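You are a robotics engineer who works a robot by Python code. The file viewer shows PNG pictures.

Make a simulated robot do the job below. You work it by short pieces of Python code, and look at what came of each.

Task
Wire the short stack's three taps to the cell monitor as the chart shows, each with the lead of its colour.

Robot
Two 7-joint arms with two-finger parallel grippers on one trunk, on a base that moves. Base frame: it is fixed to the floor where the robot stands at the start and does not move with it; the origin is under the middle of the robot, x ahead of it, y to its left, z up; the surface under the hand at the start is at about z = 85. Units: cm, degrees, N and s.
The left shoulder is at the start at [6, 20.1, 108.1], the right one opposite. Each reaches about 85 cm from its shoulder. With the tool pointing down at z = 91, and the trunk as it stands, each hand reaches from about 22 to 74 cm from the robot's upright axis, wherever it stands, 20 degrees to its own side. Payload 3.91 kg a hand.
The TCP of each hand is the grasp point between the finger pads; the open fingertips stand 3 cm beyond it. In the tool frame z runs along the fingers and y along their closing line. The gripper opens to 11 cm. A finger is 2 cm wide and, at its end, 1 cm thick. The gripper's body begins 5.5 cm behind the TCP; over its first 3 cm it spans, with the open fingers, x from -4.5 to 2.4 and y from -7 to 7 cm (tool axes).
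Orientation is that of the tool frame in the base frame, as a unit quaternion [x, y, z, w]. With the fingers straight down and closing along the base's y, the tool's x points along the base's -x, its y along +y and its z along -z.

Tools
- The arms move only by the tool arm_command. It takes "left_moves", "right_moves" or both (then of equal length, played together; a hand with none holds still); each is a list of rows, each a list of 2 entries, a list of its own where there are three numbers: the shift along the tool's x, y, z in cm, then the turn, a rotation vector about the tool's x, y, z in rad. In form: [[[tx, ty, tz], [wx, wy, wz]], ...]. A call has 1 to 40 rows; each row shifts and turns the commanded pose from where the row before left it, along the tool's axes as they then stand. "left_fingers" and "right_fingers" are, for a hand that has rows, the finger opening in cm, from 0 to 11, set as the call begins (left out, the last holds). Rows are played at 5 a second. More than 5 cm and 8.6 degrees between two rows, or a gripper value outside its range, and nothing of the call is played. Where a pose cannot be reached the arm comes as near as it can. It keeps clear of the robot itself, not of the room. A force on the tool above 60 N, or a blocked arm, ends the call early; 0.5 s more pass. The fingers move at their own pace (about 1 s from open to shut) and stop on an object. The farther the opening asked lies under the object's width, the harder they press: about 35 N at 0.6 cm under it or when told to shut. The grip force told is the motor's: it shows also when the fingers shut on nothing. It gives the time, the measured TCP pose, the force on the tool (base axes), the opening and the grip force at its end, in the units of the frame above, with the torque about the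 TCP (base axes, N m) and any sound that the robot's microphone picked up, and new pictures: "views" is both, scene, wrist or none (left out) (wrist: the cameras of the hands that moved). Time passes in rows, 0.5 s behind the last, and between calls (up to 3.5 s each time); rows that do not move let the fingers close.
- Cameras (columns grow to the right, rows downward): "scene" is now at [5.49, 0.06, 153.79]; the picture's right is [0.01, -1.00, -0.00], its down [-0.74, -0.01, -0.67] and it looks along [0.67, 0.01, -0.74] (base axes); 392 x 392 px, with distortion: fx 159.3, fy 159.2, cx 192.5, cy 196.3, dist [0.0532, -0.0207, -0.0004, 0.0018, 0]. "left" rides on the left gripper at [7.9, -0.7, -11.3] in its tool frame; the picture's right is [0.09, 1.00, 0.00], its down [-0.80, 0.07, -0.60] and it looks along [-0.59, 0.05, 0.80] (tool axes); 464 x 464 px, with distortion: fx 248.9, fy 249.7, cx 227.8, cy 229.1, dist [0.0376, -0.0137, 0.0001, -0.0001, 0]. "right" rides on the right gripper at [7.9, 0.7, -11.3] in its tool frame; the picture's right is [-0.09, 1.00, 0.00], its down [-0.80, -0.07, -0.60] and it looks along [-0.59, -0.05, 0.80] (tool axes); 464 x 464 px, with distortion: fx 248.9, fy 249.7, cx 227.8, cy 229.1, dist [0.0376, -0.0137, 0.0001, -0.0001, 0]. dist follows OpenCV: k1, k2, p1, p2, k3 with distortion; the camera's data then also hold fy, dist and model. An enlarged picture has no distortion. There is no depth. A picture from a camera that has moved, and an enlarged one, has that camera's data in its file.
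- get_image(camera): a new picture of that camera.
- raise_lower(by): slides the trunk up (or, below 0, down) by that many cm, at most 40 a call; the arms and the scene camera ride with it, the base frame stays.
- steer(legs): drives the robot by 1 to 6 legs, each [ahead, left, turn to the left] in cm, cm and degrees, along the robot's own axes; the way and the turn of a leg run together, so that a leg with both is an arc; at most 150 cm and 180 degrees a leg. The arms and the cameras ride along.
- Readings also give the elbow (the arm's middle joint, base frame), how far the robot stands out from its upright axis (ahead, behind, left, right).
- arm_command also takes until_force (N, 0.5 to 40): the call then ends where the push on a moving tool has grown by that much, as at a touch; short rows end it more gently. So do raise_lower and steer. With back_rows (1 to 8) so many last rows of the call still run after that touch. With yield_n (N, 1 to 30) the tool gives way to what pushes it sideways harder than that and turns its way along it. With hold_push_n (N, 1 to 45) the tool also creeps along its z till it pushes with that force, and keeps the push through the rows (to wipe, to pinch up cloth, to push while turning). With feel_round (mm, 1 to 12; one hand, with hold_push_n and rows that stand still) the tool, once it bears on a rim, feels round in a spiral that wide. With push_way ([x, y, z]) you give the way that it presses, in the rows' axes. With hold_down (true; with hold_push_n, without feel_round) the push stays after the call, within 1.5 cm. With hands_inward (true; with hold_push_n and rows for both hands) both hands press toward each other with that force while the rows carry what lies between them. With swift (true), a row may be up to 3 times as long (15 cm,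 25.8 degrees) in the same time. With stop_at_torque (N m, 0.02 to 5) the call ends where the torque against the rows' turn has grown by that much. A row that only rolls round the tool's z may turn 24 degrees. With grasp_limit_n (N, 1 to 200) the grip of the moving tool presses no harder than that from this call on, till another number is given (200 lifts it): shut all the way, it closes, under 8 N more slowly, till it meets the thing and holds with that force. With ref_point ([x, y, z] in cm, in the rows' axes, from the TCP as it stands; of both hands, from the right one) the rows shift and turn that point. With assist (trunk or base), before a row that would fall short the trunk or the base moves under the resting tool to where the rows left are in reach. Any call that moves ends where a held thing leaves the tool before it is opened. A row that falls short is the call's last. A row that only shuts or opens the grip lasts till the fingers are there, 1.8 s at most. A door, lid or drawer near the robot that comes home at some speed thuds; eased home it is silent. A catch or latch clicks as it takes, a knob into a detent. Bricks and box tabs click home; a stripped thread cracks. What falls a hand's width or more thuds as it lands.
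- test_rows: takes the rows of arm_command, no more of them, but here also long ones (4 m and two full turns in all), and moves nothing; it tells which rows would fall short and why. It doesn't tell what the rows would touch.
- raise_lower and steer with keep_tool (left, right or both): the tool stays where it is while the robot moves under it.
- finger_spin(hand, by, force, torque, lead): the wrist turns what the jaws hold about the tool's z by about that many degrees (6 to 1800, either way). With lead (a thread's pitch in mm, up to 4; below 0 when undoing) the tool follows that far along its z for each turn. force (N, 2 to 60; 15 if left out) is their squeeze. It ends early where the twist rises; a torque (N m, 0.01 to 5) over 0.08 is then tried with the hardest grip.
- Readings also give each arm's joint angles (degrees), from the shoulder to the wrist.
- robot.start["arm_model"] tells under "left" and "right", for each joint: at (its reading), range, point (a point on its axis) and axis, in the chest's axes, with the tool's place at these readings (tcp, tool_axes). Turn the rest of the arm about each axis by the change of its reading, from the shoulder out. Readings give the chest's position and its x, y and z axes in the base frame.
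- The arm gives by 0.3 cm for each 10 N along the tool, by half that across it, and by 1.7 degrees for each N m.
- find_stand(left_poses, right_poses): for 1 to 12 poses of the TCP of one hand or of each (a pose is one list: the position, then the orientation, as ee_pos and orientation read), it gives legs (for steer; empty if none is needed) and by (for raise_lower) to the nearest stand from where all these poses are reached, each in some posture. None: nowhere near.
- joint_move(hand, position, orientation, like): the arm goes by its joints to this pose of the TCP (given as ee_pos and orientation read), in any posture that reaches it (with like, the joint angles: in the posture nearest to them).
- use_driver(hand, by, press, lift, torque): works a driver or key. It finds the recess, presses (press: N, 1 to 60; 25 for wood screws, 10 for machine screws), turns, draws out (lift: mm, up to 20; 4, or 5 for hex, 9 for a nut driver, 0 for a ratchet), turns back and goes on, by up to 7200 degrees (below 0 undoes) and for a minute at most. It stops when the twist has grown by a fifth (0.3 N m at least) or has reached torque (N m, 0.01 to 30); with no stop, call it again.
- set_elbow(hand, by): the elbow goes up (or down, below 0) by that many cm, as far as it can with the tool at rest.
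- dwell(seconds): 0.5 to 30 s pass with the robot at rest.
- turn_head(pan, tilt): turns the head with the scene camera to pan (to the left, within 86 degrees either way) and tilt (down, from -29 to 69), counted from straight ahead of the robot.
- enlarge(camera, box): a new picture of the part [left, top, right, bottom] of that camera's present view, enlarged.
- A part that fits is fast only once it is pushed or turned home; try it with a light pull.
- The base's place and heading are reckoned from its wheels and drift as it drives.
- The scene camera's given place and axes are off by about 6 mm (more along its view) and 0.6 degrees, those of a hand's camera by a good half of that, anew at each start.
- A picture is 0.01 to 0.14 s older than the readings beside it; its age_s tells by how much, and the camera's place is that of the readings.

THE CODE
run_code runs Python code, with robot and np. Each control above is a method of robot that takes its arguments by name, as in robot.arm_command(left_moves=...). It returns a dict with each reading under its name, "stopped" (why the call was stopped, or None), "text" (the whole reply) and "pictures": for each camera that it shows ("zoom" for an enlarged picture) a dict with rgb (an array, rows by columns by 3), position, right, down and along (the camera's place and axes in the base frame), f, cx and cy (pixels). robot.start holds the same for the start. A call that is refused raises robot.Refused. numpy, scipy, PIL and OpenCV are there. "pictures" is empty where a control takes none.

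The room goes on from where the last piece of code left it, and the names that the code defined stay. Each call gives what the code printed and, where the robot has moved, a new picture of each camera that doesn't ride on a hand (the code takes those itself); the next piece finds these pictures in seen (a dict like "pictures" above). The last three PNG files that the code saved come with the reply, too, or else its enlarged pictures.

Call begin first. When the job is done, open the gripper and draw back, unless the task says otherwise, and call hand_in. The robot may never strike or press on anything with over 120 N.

Request:
begin()

```text
The code runs in /workdir/runs/start0.
clock: 0.0
left_ee_pos: [35.88, 11.73, 123.21]
left_orientation: [0.0, 1.0, 0.001, -0.001]
left_contact_force: [0.1, -1.0, -0.3]
left_moment: [-0.02, -0.02, -0.01]
left_grip_width: 11.0
left_grip_force: 0.1
left_joint angles: [-25.4, 8.1, 10.0, 87.2, -17.8, 96.4, 35.2]
left_elbow: [10.54, 29.25, 140.5]
right_ee_pos: [40.73, -17.89, 123.86]
right_orientation: [0.001, 1.0, 0.0, -0.001]
right_contact_force: [0.2, -0.4, -0.6]
right_moment: [-0.01, -0.04, 0.01]
right_grip_width: 11.03
right_grip_force: 0.1
right_joint angles: [-9.4, 11.1, 16.3, 79.0, -21.3, 98.7, 24.1]
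right_elbow: [12.39, -30.42, 139.54]
trunk travel left (down, up): [-52.5, 6.5]
robot x, y, heading: [0.34, -0.12, 0.1]
stands out: [45.7, 28.7, 37.4, 38.1]
chest position: [0.16, -0.04, 108.06]
chest axes: [[1.0, 0.0, -0.0013], [0.0, 1.0, 0.0001], [0.0013, -0.0001, 1.0]]
head pan, tilt: [0.5, 47.9]
at 0 s; pictures: scene
```

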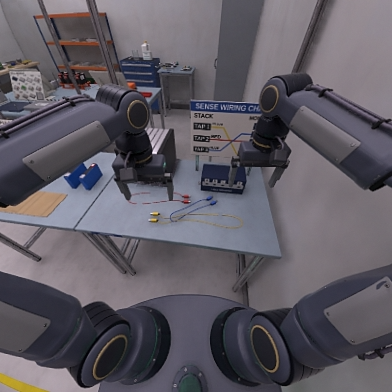

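```python
from PIL import Image
import cv2
print(robot.start.keys())
print(robot.start['text'])
def save(p,name,scale=1):
    im=Image.fromarray(p['rgb'])
    if scale!=1: im=im.resize((int(im.width*scale),int(im.height*scale)),Image.LANCZOS)
    im.save(name)
r=robot.enlarge(camera='scene',box=[130,90,290,250]); print(r['text']); print({k:v for k,v in r['pictures']['zoom'].items() if k!='rgb'}, r['pictures']['zoom']['rgb'].shape)
save(r['pictures']['zoom'],'a.png')
l=robot.get_image(camera='left'); save(l['pictures']['left'],'l.png',2)
print({k:v for k,v in l['pictures']['left'].items() if k!='rgb'})
l=robot.get_image(camera='right'); save(l['pictures']['right'],'r.png',2)
```

```text
dict_keys(['stopped', 'text', 'clock', 'left_ee_pos', 'left_orientation', 'left_contact_force', 'left_moment', 'left_grip_width', 'left_grip_force', 'left_joint angles', 'left_elbow', 'right_ee_pos', 'right_orientation', 'right_contact_force', 'right_moment', 'right_grip_width', 'right_grip_force', 'right_joint angles', 'right_elbow', 'trunk travel left (down, up)', 'robot x, y, heading', 'stands out', 'chest position', 'chest axes', 'head pan, tilt', 'pictures', 'arm_model'])
clock: 0.0
left_ee_pos: [35.88, 11.73, 123.21]
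left_orientation: [0.0, 1.0, 0.001, -0.001]
left_contact_force: [0.1, -1.0, -0.3]
left_moment: [-0.02, -0.02, -0.01]
left_grip_width: 11.0
left_grip_force: 0.1
left_joint angles: [-25.4, 8.1, 10.0, 87.2, -17.8, 96.4, 35.2]
left_elbow: [10.54, 29.25, 140.5]
right_ee_pos: [40.73, -17.89, 123.86]
right_orientation: [0.001, 1.0, 0.0, -0.001]
right_contact_force: [0.2, -0.4, -0.6]
right_moment: [-0.01, -0.04, 0.01]
right_grip_width: 11.03
right_grip_force: 0.1
right_joint angles: [-9.4, 11.1, 16.3, 79.0, -21.3, 98.7, 24.1]
right_elbow: [12.39, -30.42, 139.54]
trunk travel left (down, up): [-52.5, 6.5]
robot x, y, heading: [0.34, -0.12, 0.1]
stands out: [45.7, 28.7, 37.4, 38.1]
chest position: [0.16, -0.04, 108.06]
chest axes: [[1.0, 0.0, -0.0013], [0.0, 1.0, 0.0001], [0.0013, -0.0001, 1.0]]
head pan, tilt: [0.5, 47.9]
2.49 times; it has an f, cx and cy of its own
{'position': array([5.4900e+00, 6.0000e-02, 1.5379e+02]), 'right': array([ 9.4e-03, -1.0e+00, -1.0e-04]), 'down': array([-0.7434, -0.0069, -0.6688]), 'along': array([ 0.6688,  0.0064, -0.7435]), 'f': 396.1, 'cx': 154.4, 'cy': 259.0, 'age_s': 0.02} (392, 392, 3)
{'position': array([ 27.86,  11.07, 134.47]), 'right': array([-8.640e-02,  9.963e-01,  9.000e-04]), 'down': array([0.802 , 0.069 , 0.5934]), 'along': array([ 0.5911,  0.052 , -0.8049]), 'f': 248.9, 'cx': 227.8, 'cy': 229.1, 'fy': 249.7, 'dist': array([ 0.0376, -0.0137,  0.0001, -0.0001,  0.    ]), 'model': 'radial', 'age_s': 0.035}
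at 0 s; pictures: a.png, l.png, r.png
```

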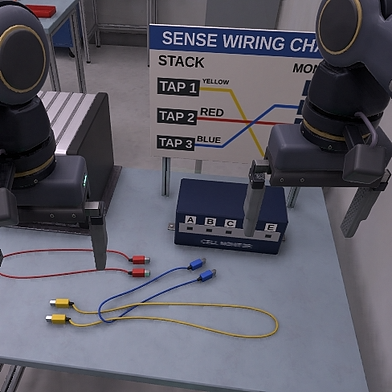

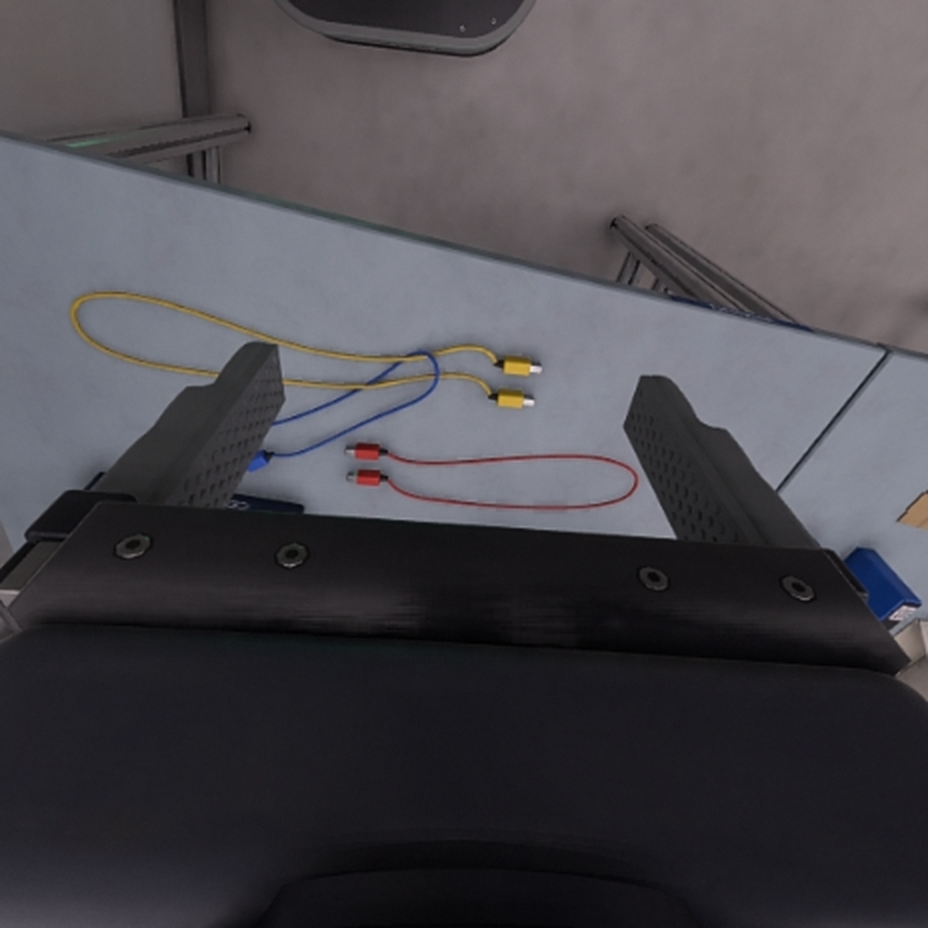

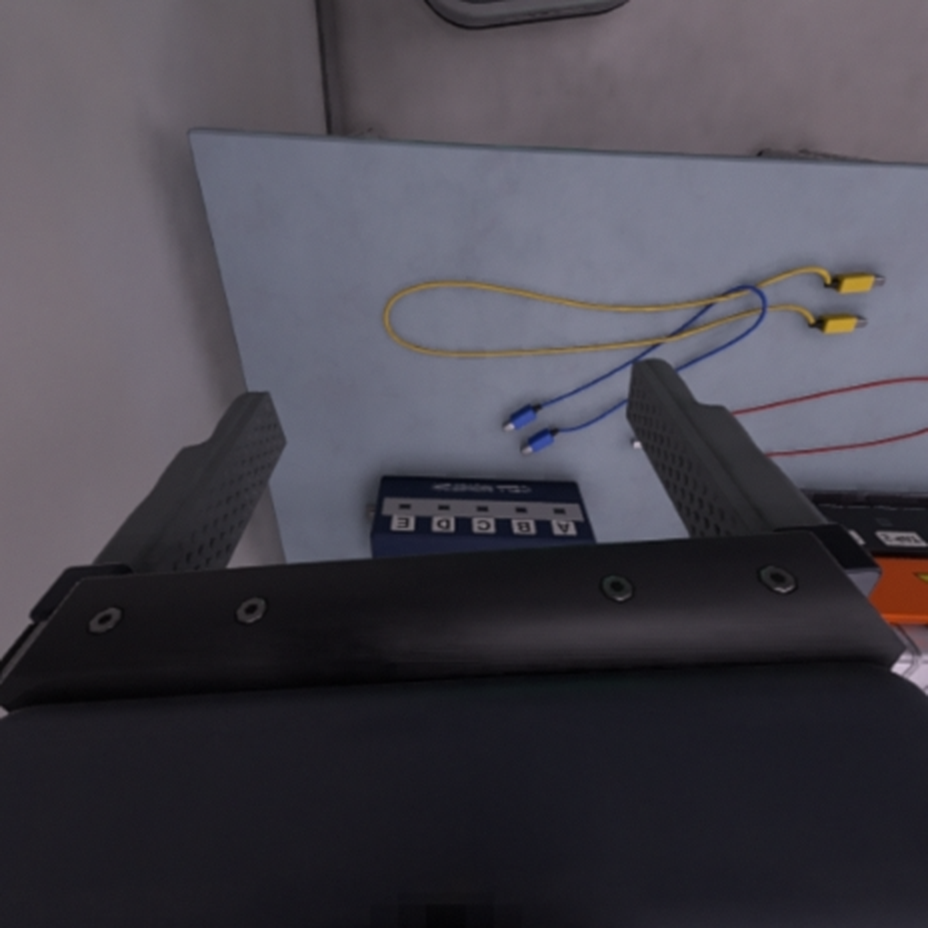

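```python
from scipy.spatial.transform import Rotation as Rot
from PIL import ImageDraw
np.set_printoptions(precision=2,suppress=True,linewidth=150)
def ray(p,u,v):
    x=(u-p['cx'])/p['f']; y=(v-p['cy'])/p.get('fy',p['f'])
    if p.get('dist') is not None:
        K=np.array([[p['f'],0,p['cx']],[0,p.get('fy',p['f']),p['cy']],[0,0,1.]])
        x,y=cv2.undistortPoints(np.array([[[u,v]]],float),K,np.array(p['dist'],float))[0,0]
    d=x*np.array(p['right'])+y*np.array(p['down'])+np.array(p['along'])
    return np.array(p['position'],float),d/np.linalg.norm(d)
def onz(p,u,v,z):
    o,d=ray(p,u,v); return o+d*(z-o[2])/d[2]
def proj(p,X):
    X=np.atleast_2d(np.array(X,float))-np.array(p['position'])
    c=np.stack([X@np.array(p['right']),X@np.array(p['down']),X@np.array(p['along'])],1)
    K=np.array([[p['f'],0,p['cx']],[0,p.get('fy',p['f']),p['cy']],[0,0,1.]])
    d=np.array(p['dist'],float) if p.get('dist') is not None else np.zeros(5)
    return cv2.projectPoints(c,np.zeros(3),np.zeros(3),K,d)[0][:,0]
def tri(obs):
    A=np.zeros((3,3));b=np.zeros(3);rs=[]
    for p,u,v in obs:
        o,d=ray(p,u,v);M=np.eye(3)-np.outer(d,d);A+=M;b+=M@o;rs.append((o,M))
    X=np.linalg.solve(A,b)
    return X,np.array([np.linalg.norm(M@(X-o)) for o,M in rs])
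s0=robot.start['pictures']['scene']
for uv in [(282,257),(262,160),(77,228),(200,190),(245,195),(155,214),(185,197),(210,198)]:
    print(uv,onz(s0,*uv,85))
print(onz(s0,248,300,0),onz(s0,250,345,0))
r0=l['pictures']['right']
print(onz(r0,95,65,85),onz(r0,163,60,0),onz(r0,160,5,0))
print(tri([(s0,282,257),(r0,95,65)]))
print(robot.start['arm_model'])
```

```text
(282, 257) [ 32.93 -37.72  85.  ]
(262, 160) [102.93 -48.92  85.  ]
(77, 228) [46.16 56.47 85.  ]
(200, 190) [72.51 -3.81 85.  ]
(245, 195) [ 68.66 -29.83  85.  ]
(155, 214) [54.63 20.3  85.  ]
(185, 197) [66.78  4.99 85.  ]
(210, 198) [66.15 -9.42 85.  ]
[ 31.58 -44.34   0.  ] [  5.39 -39.6    0.  ]
[ 34.14 -39.42  85.  ] [ 36.75 -46.46   0.  ] [ 19.05 -43.16  -0.  ]
(array([ 34.37, -40.44,  81.26]), array([0.6, 0.6]))
{'left': {'at': [-25.37, 8.14, 9.95, 87.24, -17.77, 96.38, 35.18], 'range': [[-129.0, 129.0], [-84.0, 118.0], [-147.0, 147.0], [2.0, 152.0], [-164.0, 164.0], [-115.0, 115.0], [-172.0, 172.0]], 'point': [[5.88, 14.63, -15.09], [5.86, 20.15, 0.03], [7.14, 23.02, 9.67], [10.14, 29.7, 32.17], [18.25, 23.99, 33.29], [35.48, 11.84, 35.68], [35.49, 11.84, 28.68]], 'axis': [[-0.0013, 0.343, 0.9393], [0.4288, 0.8488, -0.3094], [-0.1267, -0.2825, -0.9509], [0.5769, 0.7588, -0.3024], [-0.8121, 0.5726, -0.1126], [0.5762, 0.8173, 0.0009], [-0.0017, 0.0001, 1.0]], 'slides': [False, False, False, False, False, False, False], 'tcp': [35.51, 11.84, 15.18], 'tool_axes': [[-1.0, -0.0001, -0.0017], [-0.0001, 1.0, -0.0001], [0.0017, -0.0001, -1.0]]}, 'right': {'at': [-9.41, 11.13, 16.35, 79.0, -21.34, 98.73, 24.08], 'range': [[-129.0, 129.0], [-84.0, 118.0], [-147.0, 147.0], [2.0, 152.0], [-164.0, 164.0], [-115.0, 115.0], [-172.0, 172.0]], 'point': [[5.88, -14.61, -15.09], [5.86, -20.13, 0.03], [7.77, -23.24, 9.49],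 [12.25, -30.49, 31.56], [21.26, -26.48, 33.1], [40.42, -17.96, 36.35], [40.43, -17.95, 29.35]], 'axis': [[0.0013, 0.3428, -0.9394], [-0.164, 0.9268, 0.338], [0.1892, -0.3067, 0.9328], [-0.4299, 0.8282, 0.3595], [0.9027, 0.4019, 0.1536], [-0.4067, 0.9136, -0.0001], [0.0017, 0.0006, -1.0]], 'slides': [False, False, False, False, False, False, False], 'tcp': [40.45, -17.94, 15.85], 'tool_axes': [[-1.0, 0.0015, -0.0017], [0.0015, 1.0, 0.0006], [0.0017, 0.0006, -1.0]]}}
at 0 s; pictures: none, as the robot has not moved
```

```python
ST={'r':robot.start}
def upd(r):
    if 'left_ee_pos' in r: ST['r']=r
    return r
def pose(h):
    r=ST['r']; return np.array(r[h+'_ee_pos'],float),Rot.from_quat(r[h+'_orientation'])
def rows_between(p0,R0,p1,R1,step=3.0,astep=7.0,n=None):
    rv=(R0.inv()*R1).as_rotvec()
    if n is None: n=max(1,int(np.ceil(max(np.linalg.norm(p1-p0)/step,np.degrees(np.linalg.norm(rv))/astep))))
    rows=[];R=R0
    for i in range(n):
        rows.append([list(map(float,R.inv().apply((p1-p0)/n))),list(map(float,rv/n))])
        R=R*Rot.from_rotvec(rv/n)
    return rows
def brief(r,h=None):
    for k in ([h] if h else ['left','right']):
        print(k,'pos',r[k+'_ee_pos'],'q',r[k+'_orientation'],'F',r[k+'_contact_force'],'M',r[k+'_moment'],'w',r[k+'_grip_width'],'gf',r[k+'_grip_force'],'elb',r[k+'_elbow'],'j',r[k+'_joint angles'])
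    last=r['text'].split('\n')
    ex=[t for t in last if not any(t.startswith(s) for s in ['left_','right_','clock','trunk travel','chest ','head pan','robot x','stands out'])]
    print('  t',r['clock'],'stopped',r['stopped'],ex)
def plan(h,wps,step=3.0,astep=7.0):
    p0,R0=pose(h);rows=[]
    for p1,R1 in wps:
        p1=p0 if p1 is None else np.array(p1,float); R1=R0 if R1 is None else R1
        rows+=rows_between(p0,R0,p1,R1,step,astep);p0,R0=p1,R1
    return rows
def path(h,wps,step=3.0,astep=7.0,fingers=None,quiet=False,still=0,**kw):
    rows=plan(h,wps,step,astep)+[[[0,0,0],[0,0,0]]]*still
    while rows:
        a={h+'_moves':rows[:40]};rows=rows[40:]
        if fingers is not None: a[h+'_fingers']=fingers
        r=upd(robot.arm_command(**a,**kw))
        if r['stopped']: break
    if not quiet: brief(r,h)
    return r
def move(h,p=None,R=None,**kw): return path(h,[(p,R)],**kw)
def test(h,wps):
    rows=plan(h,wps,step=100,astep=90)
    return robot.test_rows(**{h+'_moves':rows})['text']
def down(yaw=0,pitch=0):
    # yaw about base z; pitch>0 tilts the fingers forward
    return Rot.from_euler('z',yaw,degrees=True)*Rot.from_euler('y',-pitch,degrees=True)*Rot.from_quat([0,1,0,0])
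def pic(c):
    return robot.get_image(camera=c)['pictures'][c]
def zoom(c,box):
    return robot.enlarge(camera=c,box=[int(round(b)) for b in box])['pictures']['zoom']
print(test('left',[([35,38,120],None)]))
print(test('right',[([32,-12,108],None)]))
```

```text
every row is in reach
every row is in reach
at 0 s; pictures: scene
```

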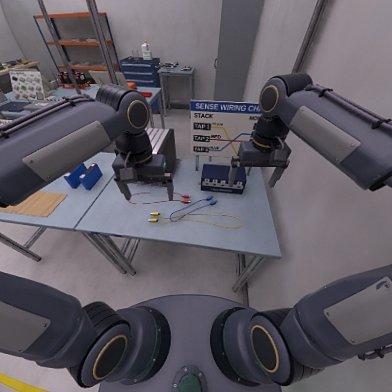

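```python
move('left',[33,36,115])
move('right',[33,-12,110])
save(zoom('scene',[185,90,275,180]),'a.png',2)
save(zoom('scene',[105,115,195,205]),'b.png',2)
```

```text
left pos [32.82, 36.09, 114.99] q [0.0, 1.0, 0.001, -0.001] F [-0.1, -0.6, -0.6] M [0.03, 0.02, 0.02] w 11.0 gf 0.1 elb [2.03, 32.13, 139.37] j [-3.5, -6.7, -13.2, 101.0, -21.5, 82.6, -7.5]
  t 3.0 stopped None ["left joints allow a turn about the tool's z of: [170.0, -180.0]"]
right pos [32.92, -12.08, 110.04] q [0.001, 1.0, 0.0, -0.001] F [0.9, -0.1, -0.7] M [-0.01, 0.04, 0.0] w 11.03 gf 0.1 elb [9.78, -30.78, 139.94] j [-12.6, 6.3, 18.3, 113.1, -20.0, 72.7, 39.0]
  t 4.6 stopped None ["right joints allow a turn about the tool's z of: [130.0, -210.0]"]
at 5 s; pictures: scene, a.png, b.png
```

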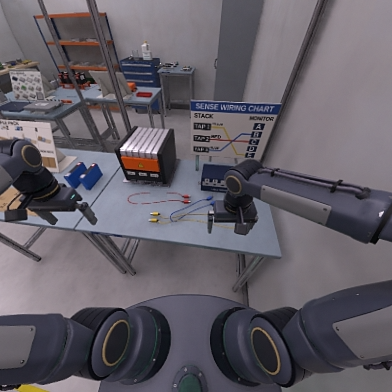

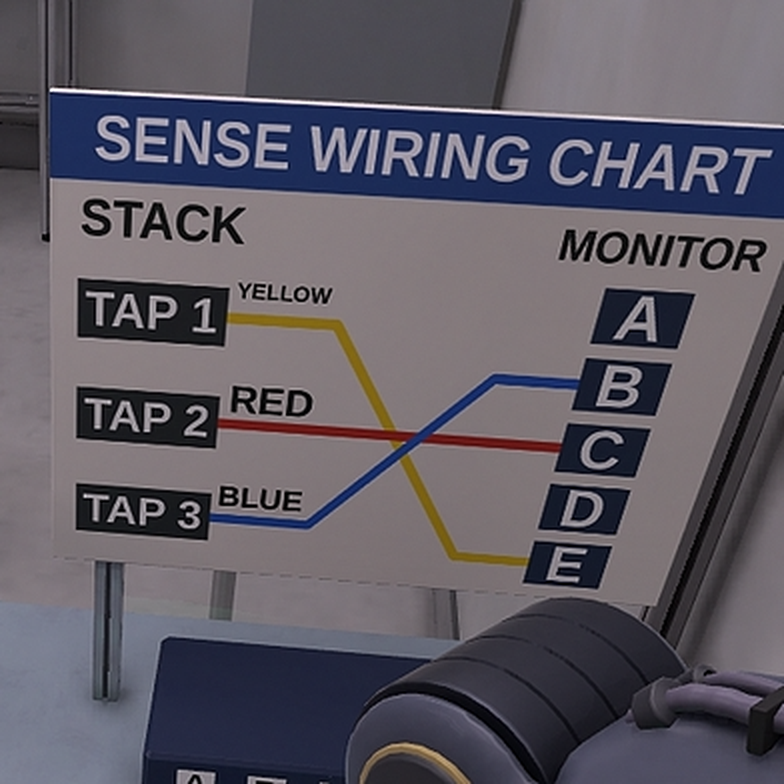

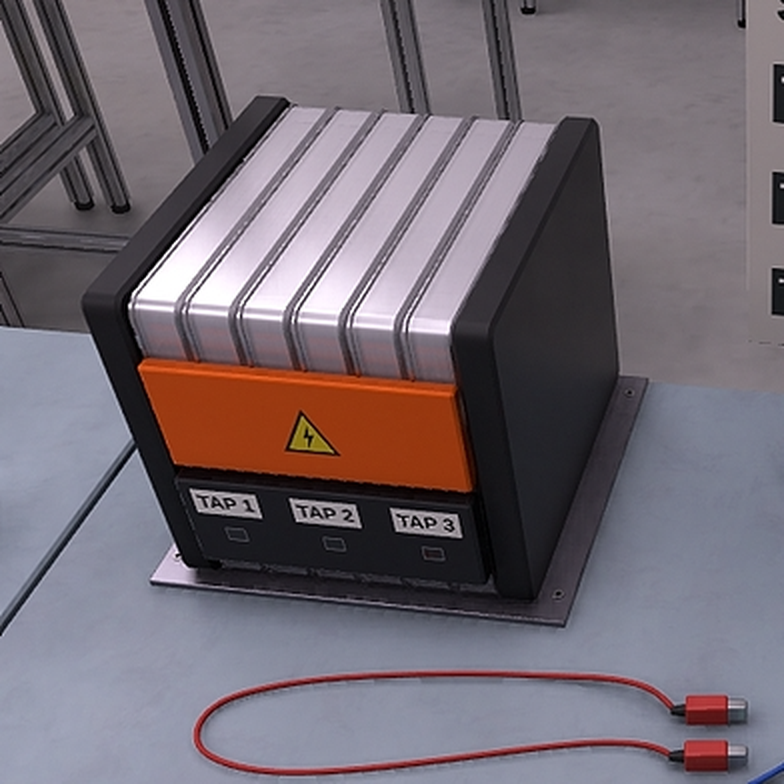

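```python
def show(p,name,scale=2,rot=True):
    im=Image.fromarray(p['rgb'])
    if rot: im=im.rotate(180)
    im=im.resize((int(im.width*scale),int(im.height*scale)),Image.LANCZOS); im.save(name)
print(test('left',[([50,24,108],down(-8,35))]))
move('left',[50,24,108],down(-8,35))
pl1=pic('left'); show(pl1,'a.png')
```

```text
every row is in reach
left pos [50.04, 24.06, 108.01] q [0.063, 0.952, -0.02, 0.3] F [1.1, 0.4, -0.3] M [0.0, 0.01, 0.03] w 11.0 gf 0.1 elb [11.16, 30.61, 139.67] j [-9.0, 9.0, -8.9, 111.5, -25.2, 26.3, 5.9]
  t 7.3 stopped None ["left joints allow a turn about the tool's z of: [190.0, -240.0]"]
at 7 s; pictures: scene, a.png
```

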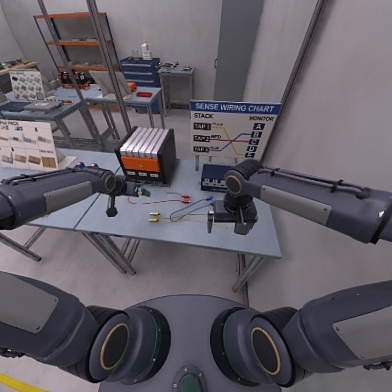

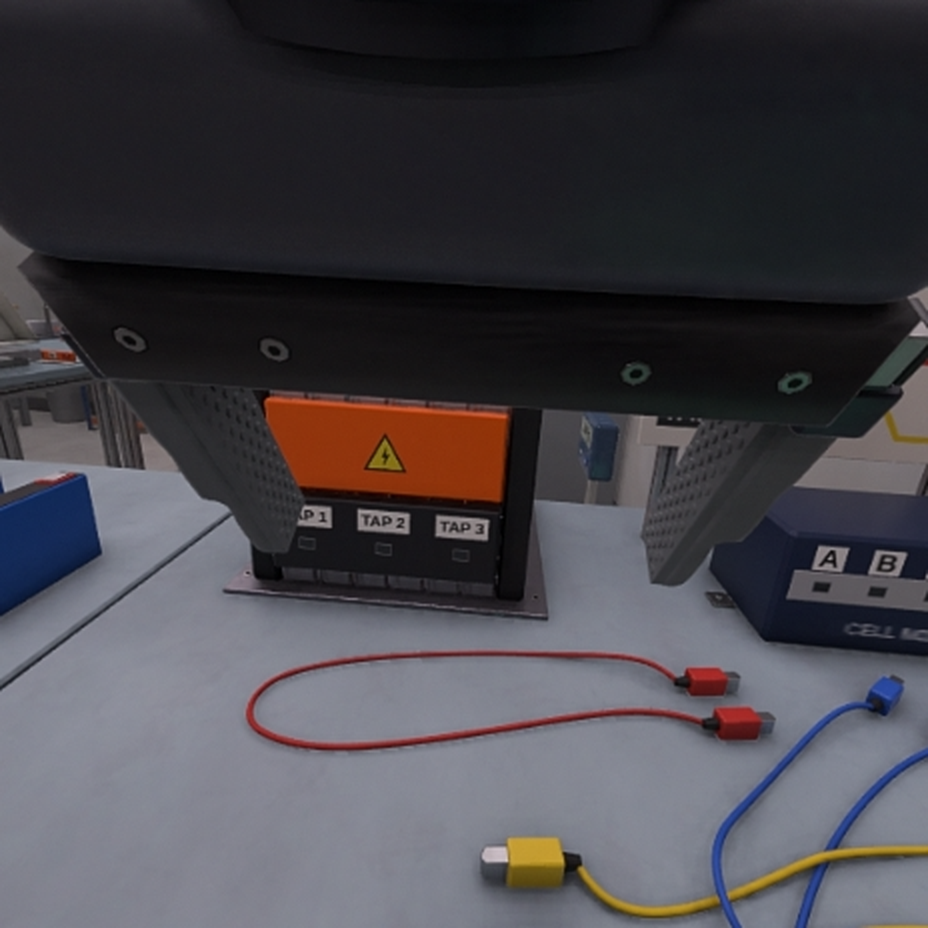

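```python
def zr(c,box,name,scale=2):
    # box given in the 2x rotated picture
    l,t,r,b=box
    z=zoom(c,[464-r/2,464-b/2,464-l/2,464-t/2]); show(z,name,scale); return z
def R2(u,v,s=2,n=464): # rotated+scaled pixel -> raw pixel
    return (n-1)-((u+0.5)/s-0.5),(n-1)-((v+0.5)/s-0.5)
z1=zr('left',[350,470,510,630],'a.png')
z2=zr('left',[460,780,600,920],'b.png')
z3=zr('left',[660,530,920,790],'c.png')
print(z1['rgb'].shape)
```

```text
(464, 464, 3)
at 7 s; pictures: a.png, b.png, c.png
```

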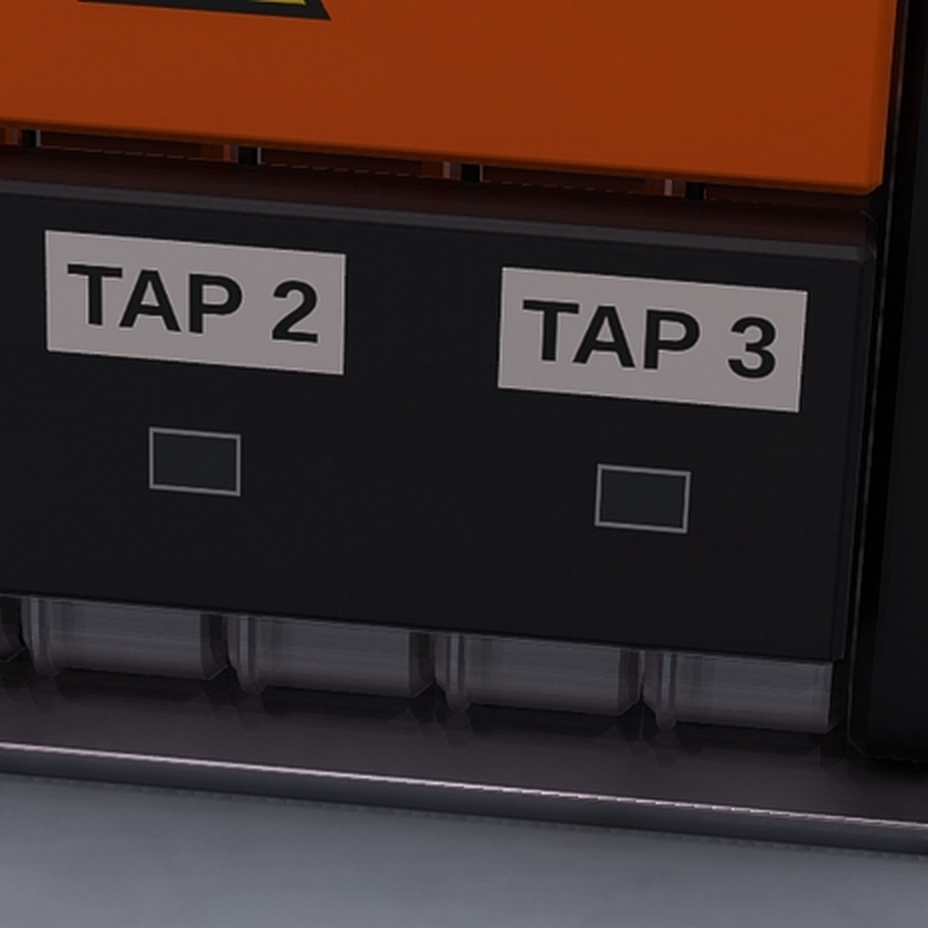

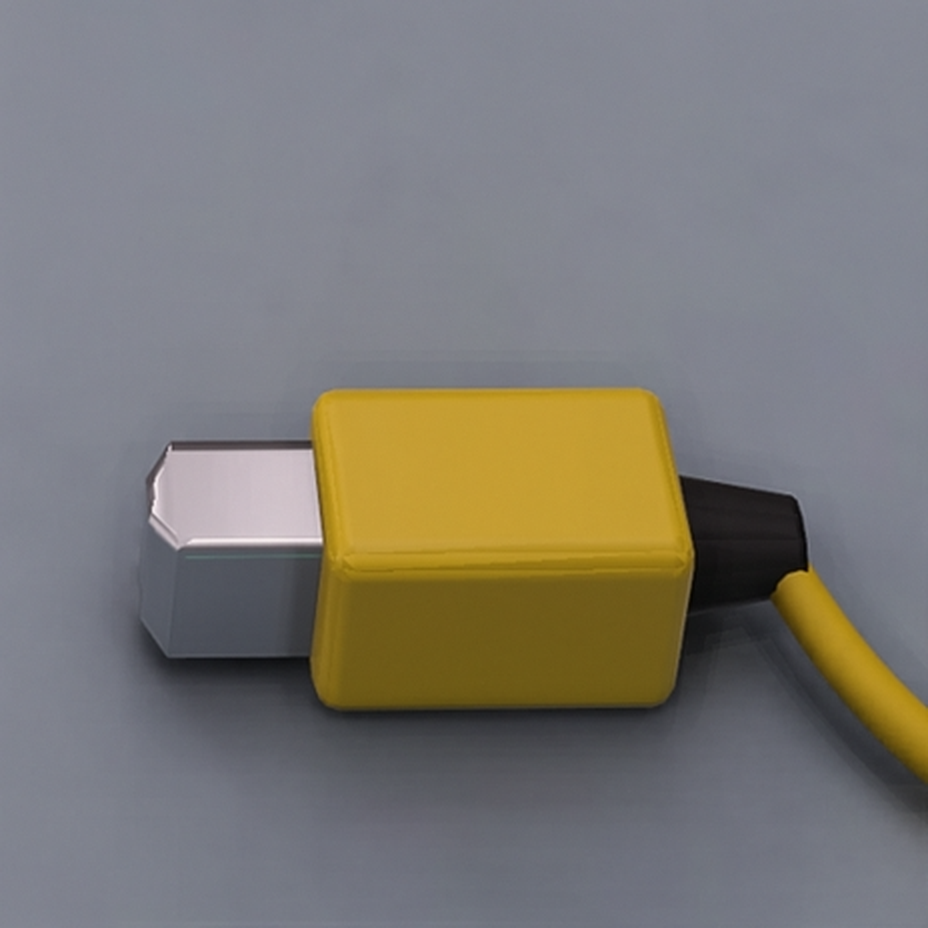

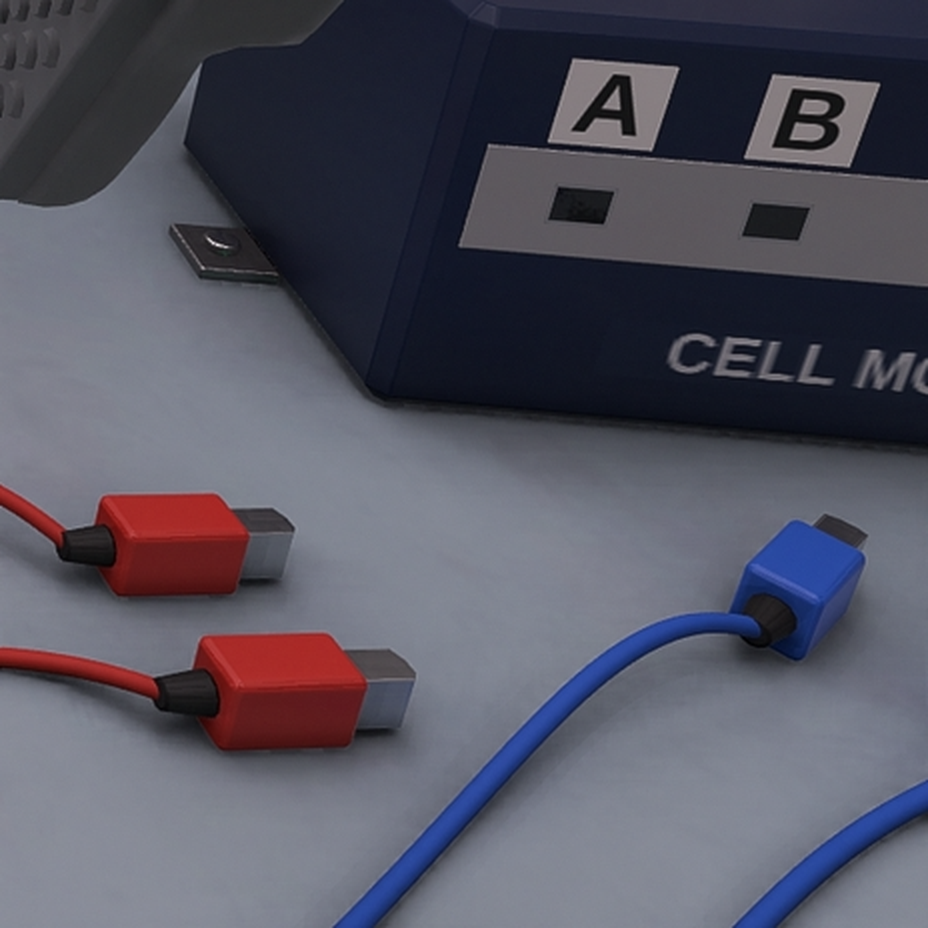

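```python
move('left',[52,8,108],down(-8,35))
pl2=pic('left'); show(pl2,'a.png')
```

```text
left pos [51.91, 7.98, 108.01] q [0.069, 0.951, -0.024, 0.301] F [0.6, 0.4, -0.1] M [0.0, 0.0, 0.01] w 11.0 gf 0.0 elb [16.95, 24.16, 139.74] j [-33.3, 22.7, -11.0, 105.5, -42.7, 31.1, 42.9]
  t 9.1 stopped None ["left joints allow a turn about the tool's z of: [230.0, -220.0]"]
at 9 s; pictures: scene, a.png
```

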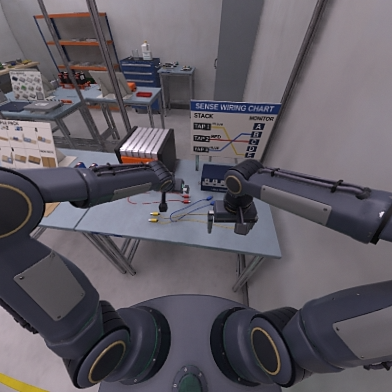

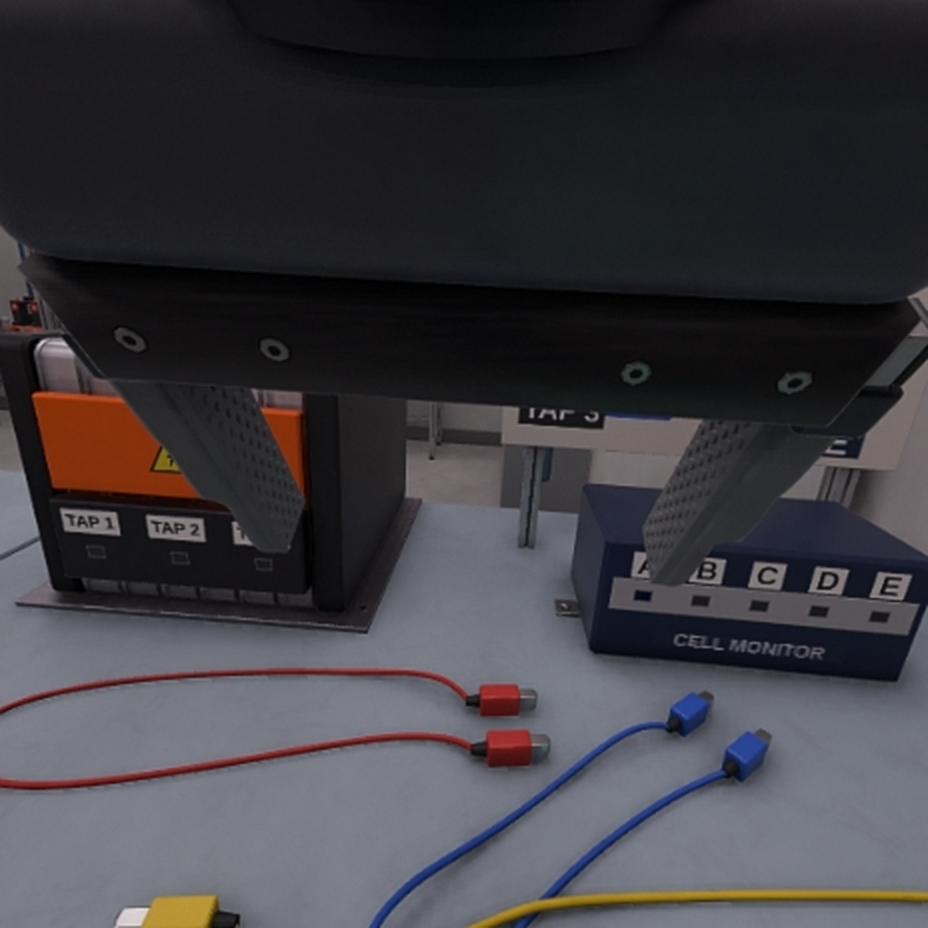

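```python
def T2(a,b,name):
    X,e=tri([(pl1,*R2(*a)),(pl2,*R2(*b))]); print(name,X,e); return X
T2((307,543),(96,551),'tap1');T2((383,549),(180,558),'tap2');T2((461,555),(264,564),'tap3')
T2((821,587),(643,596),'A');T2((877,592),(700,601),'B')
T2((548,617),(368,631),'plate FR');T2((223,591),(17,604),'plate FL')
T2((707,682),(500,700),'red far');T2((738,723),(508,748),'red near');T2((885,694),(689,713),'blue1')
T2((767,640),(592,652),'mon FL')
for n,uv in dict(A=(643,596),B=(700,601),C=(759,606),D=(819,611),E=(879,617)).items(): print(n,onz(pl2,*R2(*uv),90.0))
print(onz(pl2,*R2(592,652),85),onz(pl2,*R2(898,679),85))
```

```text
tap1 [78.46 36.23 91.33] [0.09 0.09]
tap2 [77.73 29.39 91.18] [0.05 0.05]
tap3 [76.71 22.39 91.24] [0.04 0.04]
A [72.98 -8.46 90.83] [0.02 0.02]
B [ 72.26 -12.83  90.89] [0.02 0.02]
plate FR [76.27 13.98 85.09] [0.04 0.04]
plate FL [80.22 44.76 85.17] [0.06 0.06]
red far [67.35  3.56 85.82] [0.03 0.03]
red near [63.22  3.6  86.04] [0. 0.]
blue1 [66.21 -9.81 85.76] [0.05 0.05]
mon FL [72.86 -4.9  85.49] [0. 0.]
A [74.23 -9.11 90.  ]
B [ 73.58 -13.7   90.  ]
C [ 72.95 -18.39  90.  ]
D [ 72.34 -23.07  90.  ]
E [ 71.6  -27.57  90.  ]
[73.47 -5.15 85.  ] [ 70.33 -29.67  85.  ]
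at 9 s; pictures: none, as the robot has not moved
```

```python
move('left',[38,24,112],down(0,20))
r=upd(robot.steer(legs=[[0,12,0],[9,0,-7.5]])); print(r['text'])
```

```text
left pos [38.18, 23.91, 111.89] q [0.001, 0.985, -0.001, 0.174] F [0.6, 0.9, 1.3] M [0.02, 0.01, 0.01] w 11.0 gf 0.1 elb [2.29, 33.29, 139.0] j [-24.0, -7.0, -12.8, 116.7, -29.2, 56.2, 20.9]
  t 11.2 stopped None ["left joints allow a turn about the tool's z of: [200.0, -150.0]"]
clock: 13.5
left_ee_pos: [50.12, 30.16, 111.8]
left_orientation: [0.066, 0.983, -0.012, 0.173]
left_contact_force: [0.2, -0.1, -0.6]
left_moment: [-0.03, 0.01, -0.03]
left_grip_width: 11.0
left_grip_force: 0.1
left_joint angles: [-24.0, -6.6, -12.8, 116.2, -29.0, 56.5, 20.8]
left_elbow: [15.65, 44.23, 138.97]
right_ee_pos: [39.92, -4.82, 110.03]
right_orientation: [0.068, 0.998, -0.001, -0.002]
right_contact_force: [-0.3, 0.7, -0.3]
right_moment: [-0.03, -0.02, 0.01]
right_grip_width: 11.03
right_grip_force: 0.0
right_joint angles: [-12.6, 6.3, 18.3, 113.0, -19.9, 72.7, 39.0]
right_elbow: [14.12, -20.38, 139.87]
trunk travel left (down, up): [-52.5, 6.5]
robot x, y, heading: [8.6, 11.81, -7.8]
stands out: [40.6, 28.7, 40.1, 38.3]
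chest position: [9.11, 11.6, 108.07]
chest axes: [[0.9912, -0.1327, -0.0016], [0.1327, 0.9912, -0.0002], [0.0016, -0.0001, 1.0]]
head pan, tilt: [0.5, 47.9]
at 14 s; pictures: scene
```

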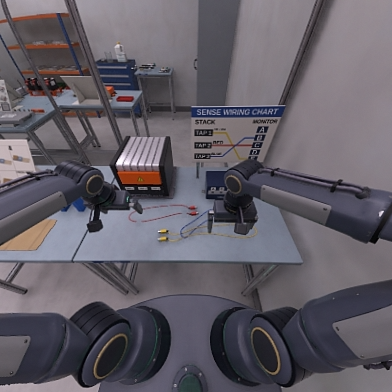

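```python
zs=zoom('scene',[145,190,225,270]); save(zs,'a.png',2)
move('right',[54,4,106],down(-7.5,5))
pr1=pic('right'); show(pr1,'b.png')
def tcp_for(c,R,d=2.2): return np.array(c,float)-R.apply([0,0,d])
def P7(p,R): return list(map(float,p))+list(map(float,R.as_quat()))
for h in ['left','right']:
    for nm,c,yaw in [('tap1',[76.5,36.4,91.2],-7.5),('tap3',[75,22.6,91.2],-7.5),('B',[70.5,-12.6,91],-7.5),('E',[68.6,-26,91],-7.5),('red',[67.3,3.6,86],-97),('blue',[66,-10,86],-50),('yel',[52,17,86],85)]:
        R=down(yaw,30); print(h,nm,robot.find_stand(**{h+'_poses':[P7(tcp_for(c,R),R)]})['text'][:150])
```

```text
right pos [53.76, 4.24, 106.16] q [0.065, 0.997, -0.004, 0.043] F [0.3, 0.1, 0.8] M [-0.03, 0.01, 0.02] w 11.03 gf 0.0 elb [29.34, -14.69, 136.84] j [-21.0, 34.1, 16.5, 90.4, -30.8, 68.0, 48.9]
  t 15.9 stopped None ["right joints allow a turn about the tool's z of: [190.0, -240.0]"]
left tap1 legs: []
by: 0.0
left tap3 legs: []
by: 0.0
left B legs: [[0.0, -7.5, 0.0], [0.0, 0.0, -15.0]]
by: 0.0
left E legs: [[7.5, -15.0, 0.0]]
by: 0.0
left red legs: [[7.5, 0.0, 0.0]]
by: 0.0
left blue legs: [[7.5, 7.5, 0.0]]
by: 0.0
left yel legs: [[7.5, 0.0, 0.0]]
by: 0.0
right tap1 legs: [[7.5, 22.5, 0.0]]
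by: 0.0
right tap3 legs: [[7.5, 7.5, 0.0]]
by: 0.0
right B legs: []
by: 0.0
right E legs: []
by: 0.0
right red legs: [[7.5, 7.5, 0.0]]
by: 0.0
right blue legs: []
by: 0.0
right yel legs: []
by: 0.0
at 16 s; pictures: scene, a.png, b.png
```

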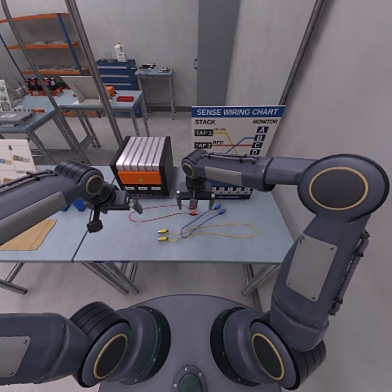

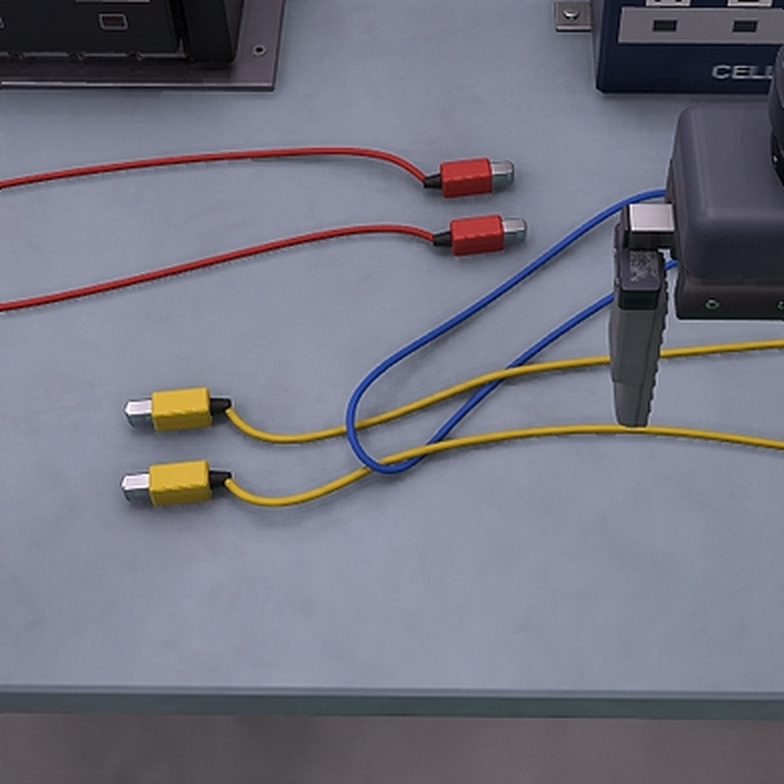

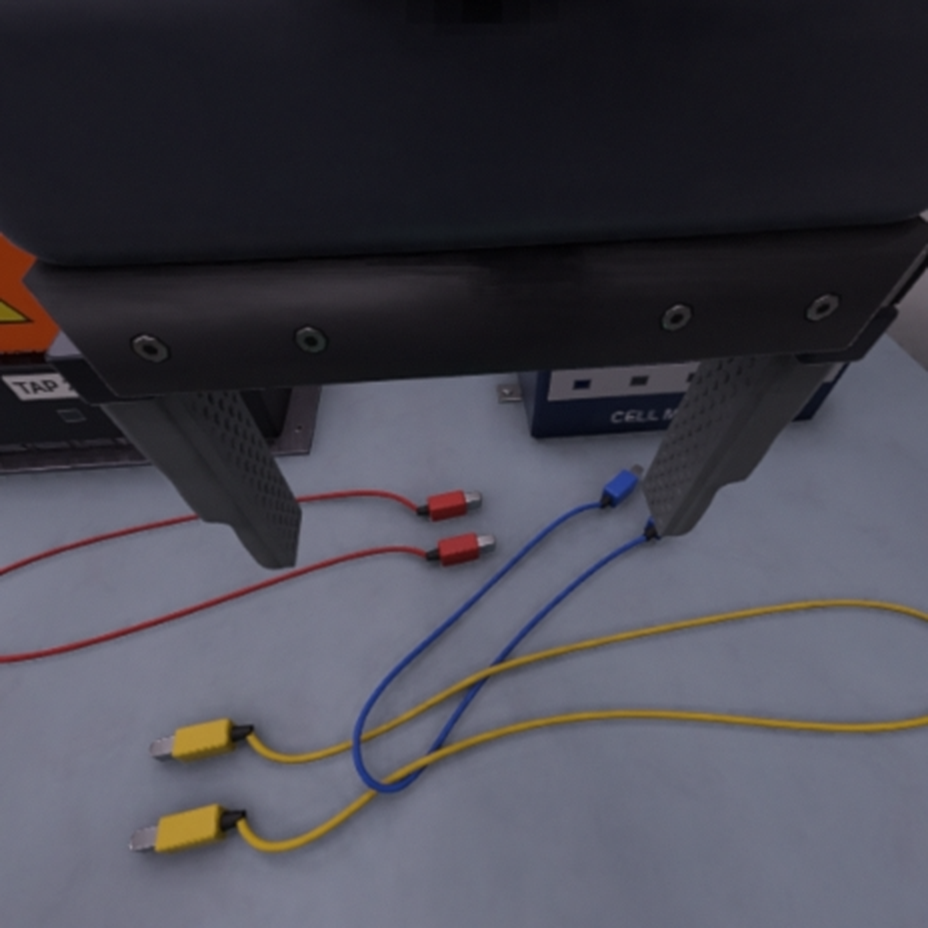

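```python
move('right',[42,-8,110],down(-7.5,10))
r=upd(robot.steer(legs=[[9,0,0]])); print(r['text'])
for h in ['left','right']:
    for nm,c,yaw in [('tap1',[76.5,36.4,91.2],-7.5),('tap2',[76,29.5,91.2],-7.5),('tap3',[75,22.6,91.2],-7.5),('B',[70.5,-12.6,91],-7.5),('C',[70,-17,91],-7.5),('E',[68.6,-26,91],-7.5),('red',[67.3,3.6,86],-97),('red2',[63,3.6,86],-97),('blue',[66,-10,86],-50),('yel',[52,17,86],85)]:
        R=down(yaw,30); print(h,nm,robot.find_stand(**{h+'_poses':[P7(tcp_for(c,R),R)]})['text'][:150].replace('\n',' '))
```

```text
right pos [42.01, -8.3, 109.93] q [0.065, 0.994, -0.002, 0.088] F [-0.8, -0.2, 1.2] M [0.0, 0.01, -0.01] w 11.03 gf 0.0 elb [11.71, -20.93, 140.17] j [-10.5, 1.5, 14.6, 116.5, -25.2, 63.2, 34.9]
  t 17.6 stopped None ["right joints allow a turn about the tool's z of: [130.0, -200.0]"]
clock: 19.1
left_ee_pos: [59.07, 29.08, 111.83]
left_orientation: [0.067, 0.983, -0.012, 0.172]
left_contact_force: [0.1, 0.0, -0.1]
left_moment: [0.0, 0.01, 0.02]
left_grip_width: 11.0
left_grip_force: 0.1
left_joint angles: [-24.0, -6.6, -12.8, 116.2, -29.0, 56.5, 20.8]
left_elbow: [24.94, 42.87, 138.98]
right_ee_pos: [51.25, -9.55, 110.03]
right_orientation: [0.066, 0.994, -0.002, 0.088]
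right_contact_force: [0.2, 0.5, -0.3]
right_moment: [0.03, 0.02, 0.01]
right_grip_width: 11.03
right_grip_force: 0.0
right_joint angles: [-10.5, 1.6, 14.6, 116.4, -25.3, 63.3, 34.9]
right_elbow: [20.5, -21.72, 139.83]
trunk travel left (down, up): [-52.5, 6.5]
robot x, y, heading: [17.7, 10.58, -8.0]
stands out: [40.6, 28.7, 40.1, 38.8]
chest position: [18.14, 10.48, 108.04]
chest axes: [[0.9911, -0.1334, -0.0015], [0.1334, 0.9911, -0.0001], [0.0015, 0.0, 1.0]]
head pan, tilt: [0.5, 47.9]
left tap1 legs: [] by: 0.0
left tap2 legs: [] by: 0.0
left tap3 legs: [] by: 0.0
left B legs: [] by: 0.0
left C legs: [[0.0, -7.5, 0.0]] by: 0.0
left E legs: [[0.0, -15.0, 0.0]] by: 0.0
left red legs: [] by: 0.0
left red2 legs: [] by: 0.0
left blue legs: [] by: 0.0
left yel legs: [] by: 0.0
right tap1 legs: [[0.0, 22.5, 0.0]] by: 0.0
right tap2 legs: [[0.0, 15.0, 0.0]] by: 0.0
right tap3 legs: [[0.0, 7.5, 0.0]] by: 0.0
right B legs: [] by: 0.0
right C legs: [] by: 0.0
right E legs: [] by: 0.0
right red legs: [[0.0, 7.5, 0.0]] by: 0.0
right red2 legs: [] by: 0.0
right blue legs: [] by: 0.0
right yel legs: [] by: 0.0
at 19 s; pictures: scene
```

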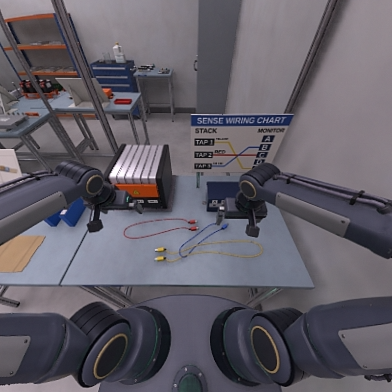

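```python
def campose(h):
    p,R=pose(h); s=1 if h=='left' else -1
    return dict(position=p+R.apply([7.9,-0.7*s,-11.3]),right=R.apply([0.09*s,0.996,0]),down=R.apply([-0.80,0.07*s,-0.595]),along=R.apply([-0.593,0.05*s,0.803]),f=248.9,fy=249.7,cx=227.8,cy=229.1,dist=[0.0376,-0.0137,0.0001,-0.0001,0])
def look(h,X,half):
    u,v=proj(campose(h),X)[0]
    u=min(max(u,half),464-half);v=min(max(v,half),464-half)
    z=zoom(h,[round(u)-half,round(v)-half,round(u)+half,round(v)+half]); z['tcp']=pose(h); z['hand']=h
    return z
def ori(yaw,pitch,roll=0): # roll about the level forward axis
    return Rot.from_euler('z',yaw,degrees=True)*Rot.from_euler('x',roll,degrees=True)*down(0,pitch)
tap0=[np.array(t) for t in ([78.46,36.23,91.3],[77.7,29.4,91.2],[76.7,22.4,91.2])]
VL=[]
for p,o in [([64,31,99],(-7.5,30,0)),([63,38,101],(-32,30,0)),([62,25,101],(17,30,0)),([64,31,101],(-7.5,30,25)),([64,31,101],(-7.5,30,-25)),([60,31,97],(-7.5,45,0)),([66,31,104],(-7.5,14,0))]:
    r=move('left',p,ori(*o),quiet=True,still=2)
    print(r['left_ee_pos'],r['stopped'],r['left_contact_force'])
    VL.append(look('left',tap0[1]+[0,0,1.5],105))
def sheet(ps,name,cols=3,rot=True):
    n=len(ps);rows=(n+cols-1)//cols;W=ps[0]['rgb'].shape[0]
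    im=Image.new('RGB',(cols*W,rows*W))
    for i,p in enumerate(ps):
        a=Image.fromarray(p['rgb']); im.paste(a.rotate(180) if rot else a,((i%cols)*W,(i//cols)*W))
    im.save(name)
sheet(VL,'a.png')
print({k:v for k,v in VL[0].items() if k!='rgb'})
```

```text
[64.0, 30.96, 99.12] None [-0.7, 0.2, 0.3]
[62.99, 38.08, 101.06] None [-0.3, 0.3, -0.2]
[62.1, 24.84, 101.06] None [0.3, -0.2, -0.1]
[63.89, 30.96, 100.83] None [-0.3, -0.2, 0.4]
[64.18, 30.98, 101.0] None [-0.2, -0.6, 0.5]
[59.99, 31.13, 96.91] None [-0.4, 0.0, -0.7]
[66.05, 30.89, 104.2] None [-1.1, -0.7, -0.2]
{'position': array([ 51.48,  31.86, 104.97]), 'right': array([ 0.05,  1.  , -0.04]), 'down': array([0.4 , 0.02, 0.92]), 'along': array([ 0.92, -0.07, -0.4 ]), 'f': 553.4, 'cx': 242.4, 'cy': 247.5, 'age_s': 0.035, 'tcp': (array([64.  , 30.96, 99.12]), Rotation.from_matrix(array([[-0.86,  0.13,  0.5 ],
                            [ 0.11,  0.99, -0.07],
                            [-0.5 , -0.  , -0.86]]))), 'hand': 'left'}
at 31 s; pictures: scene, a.png
```

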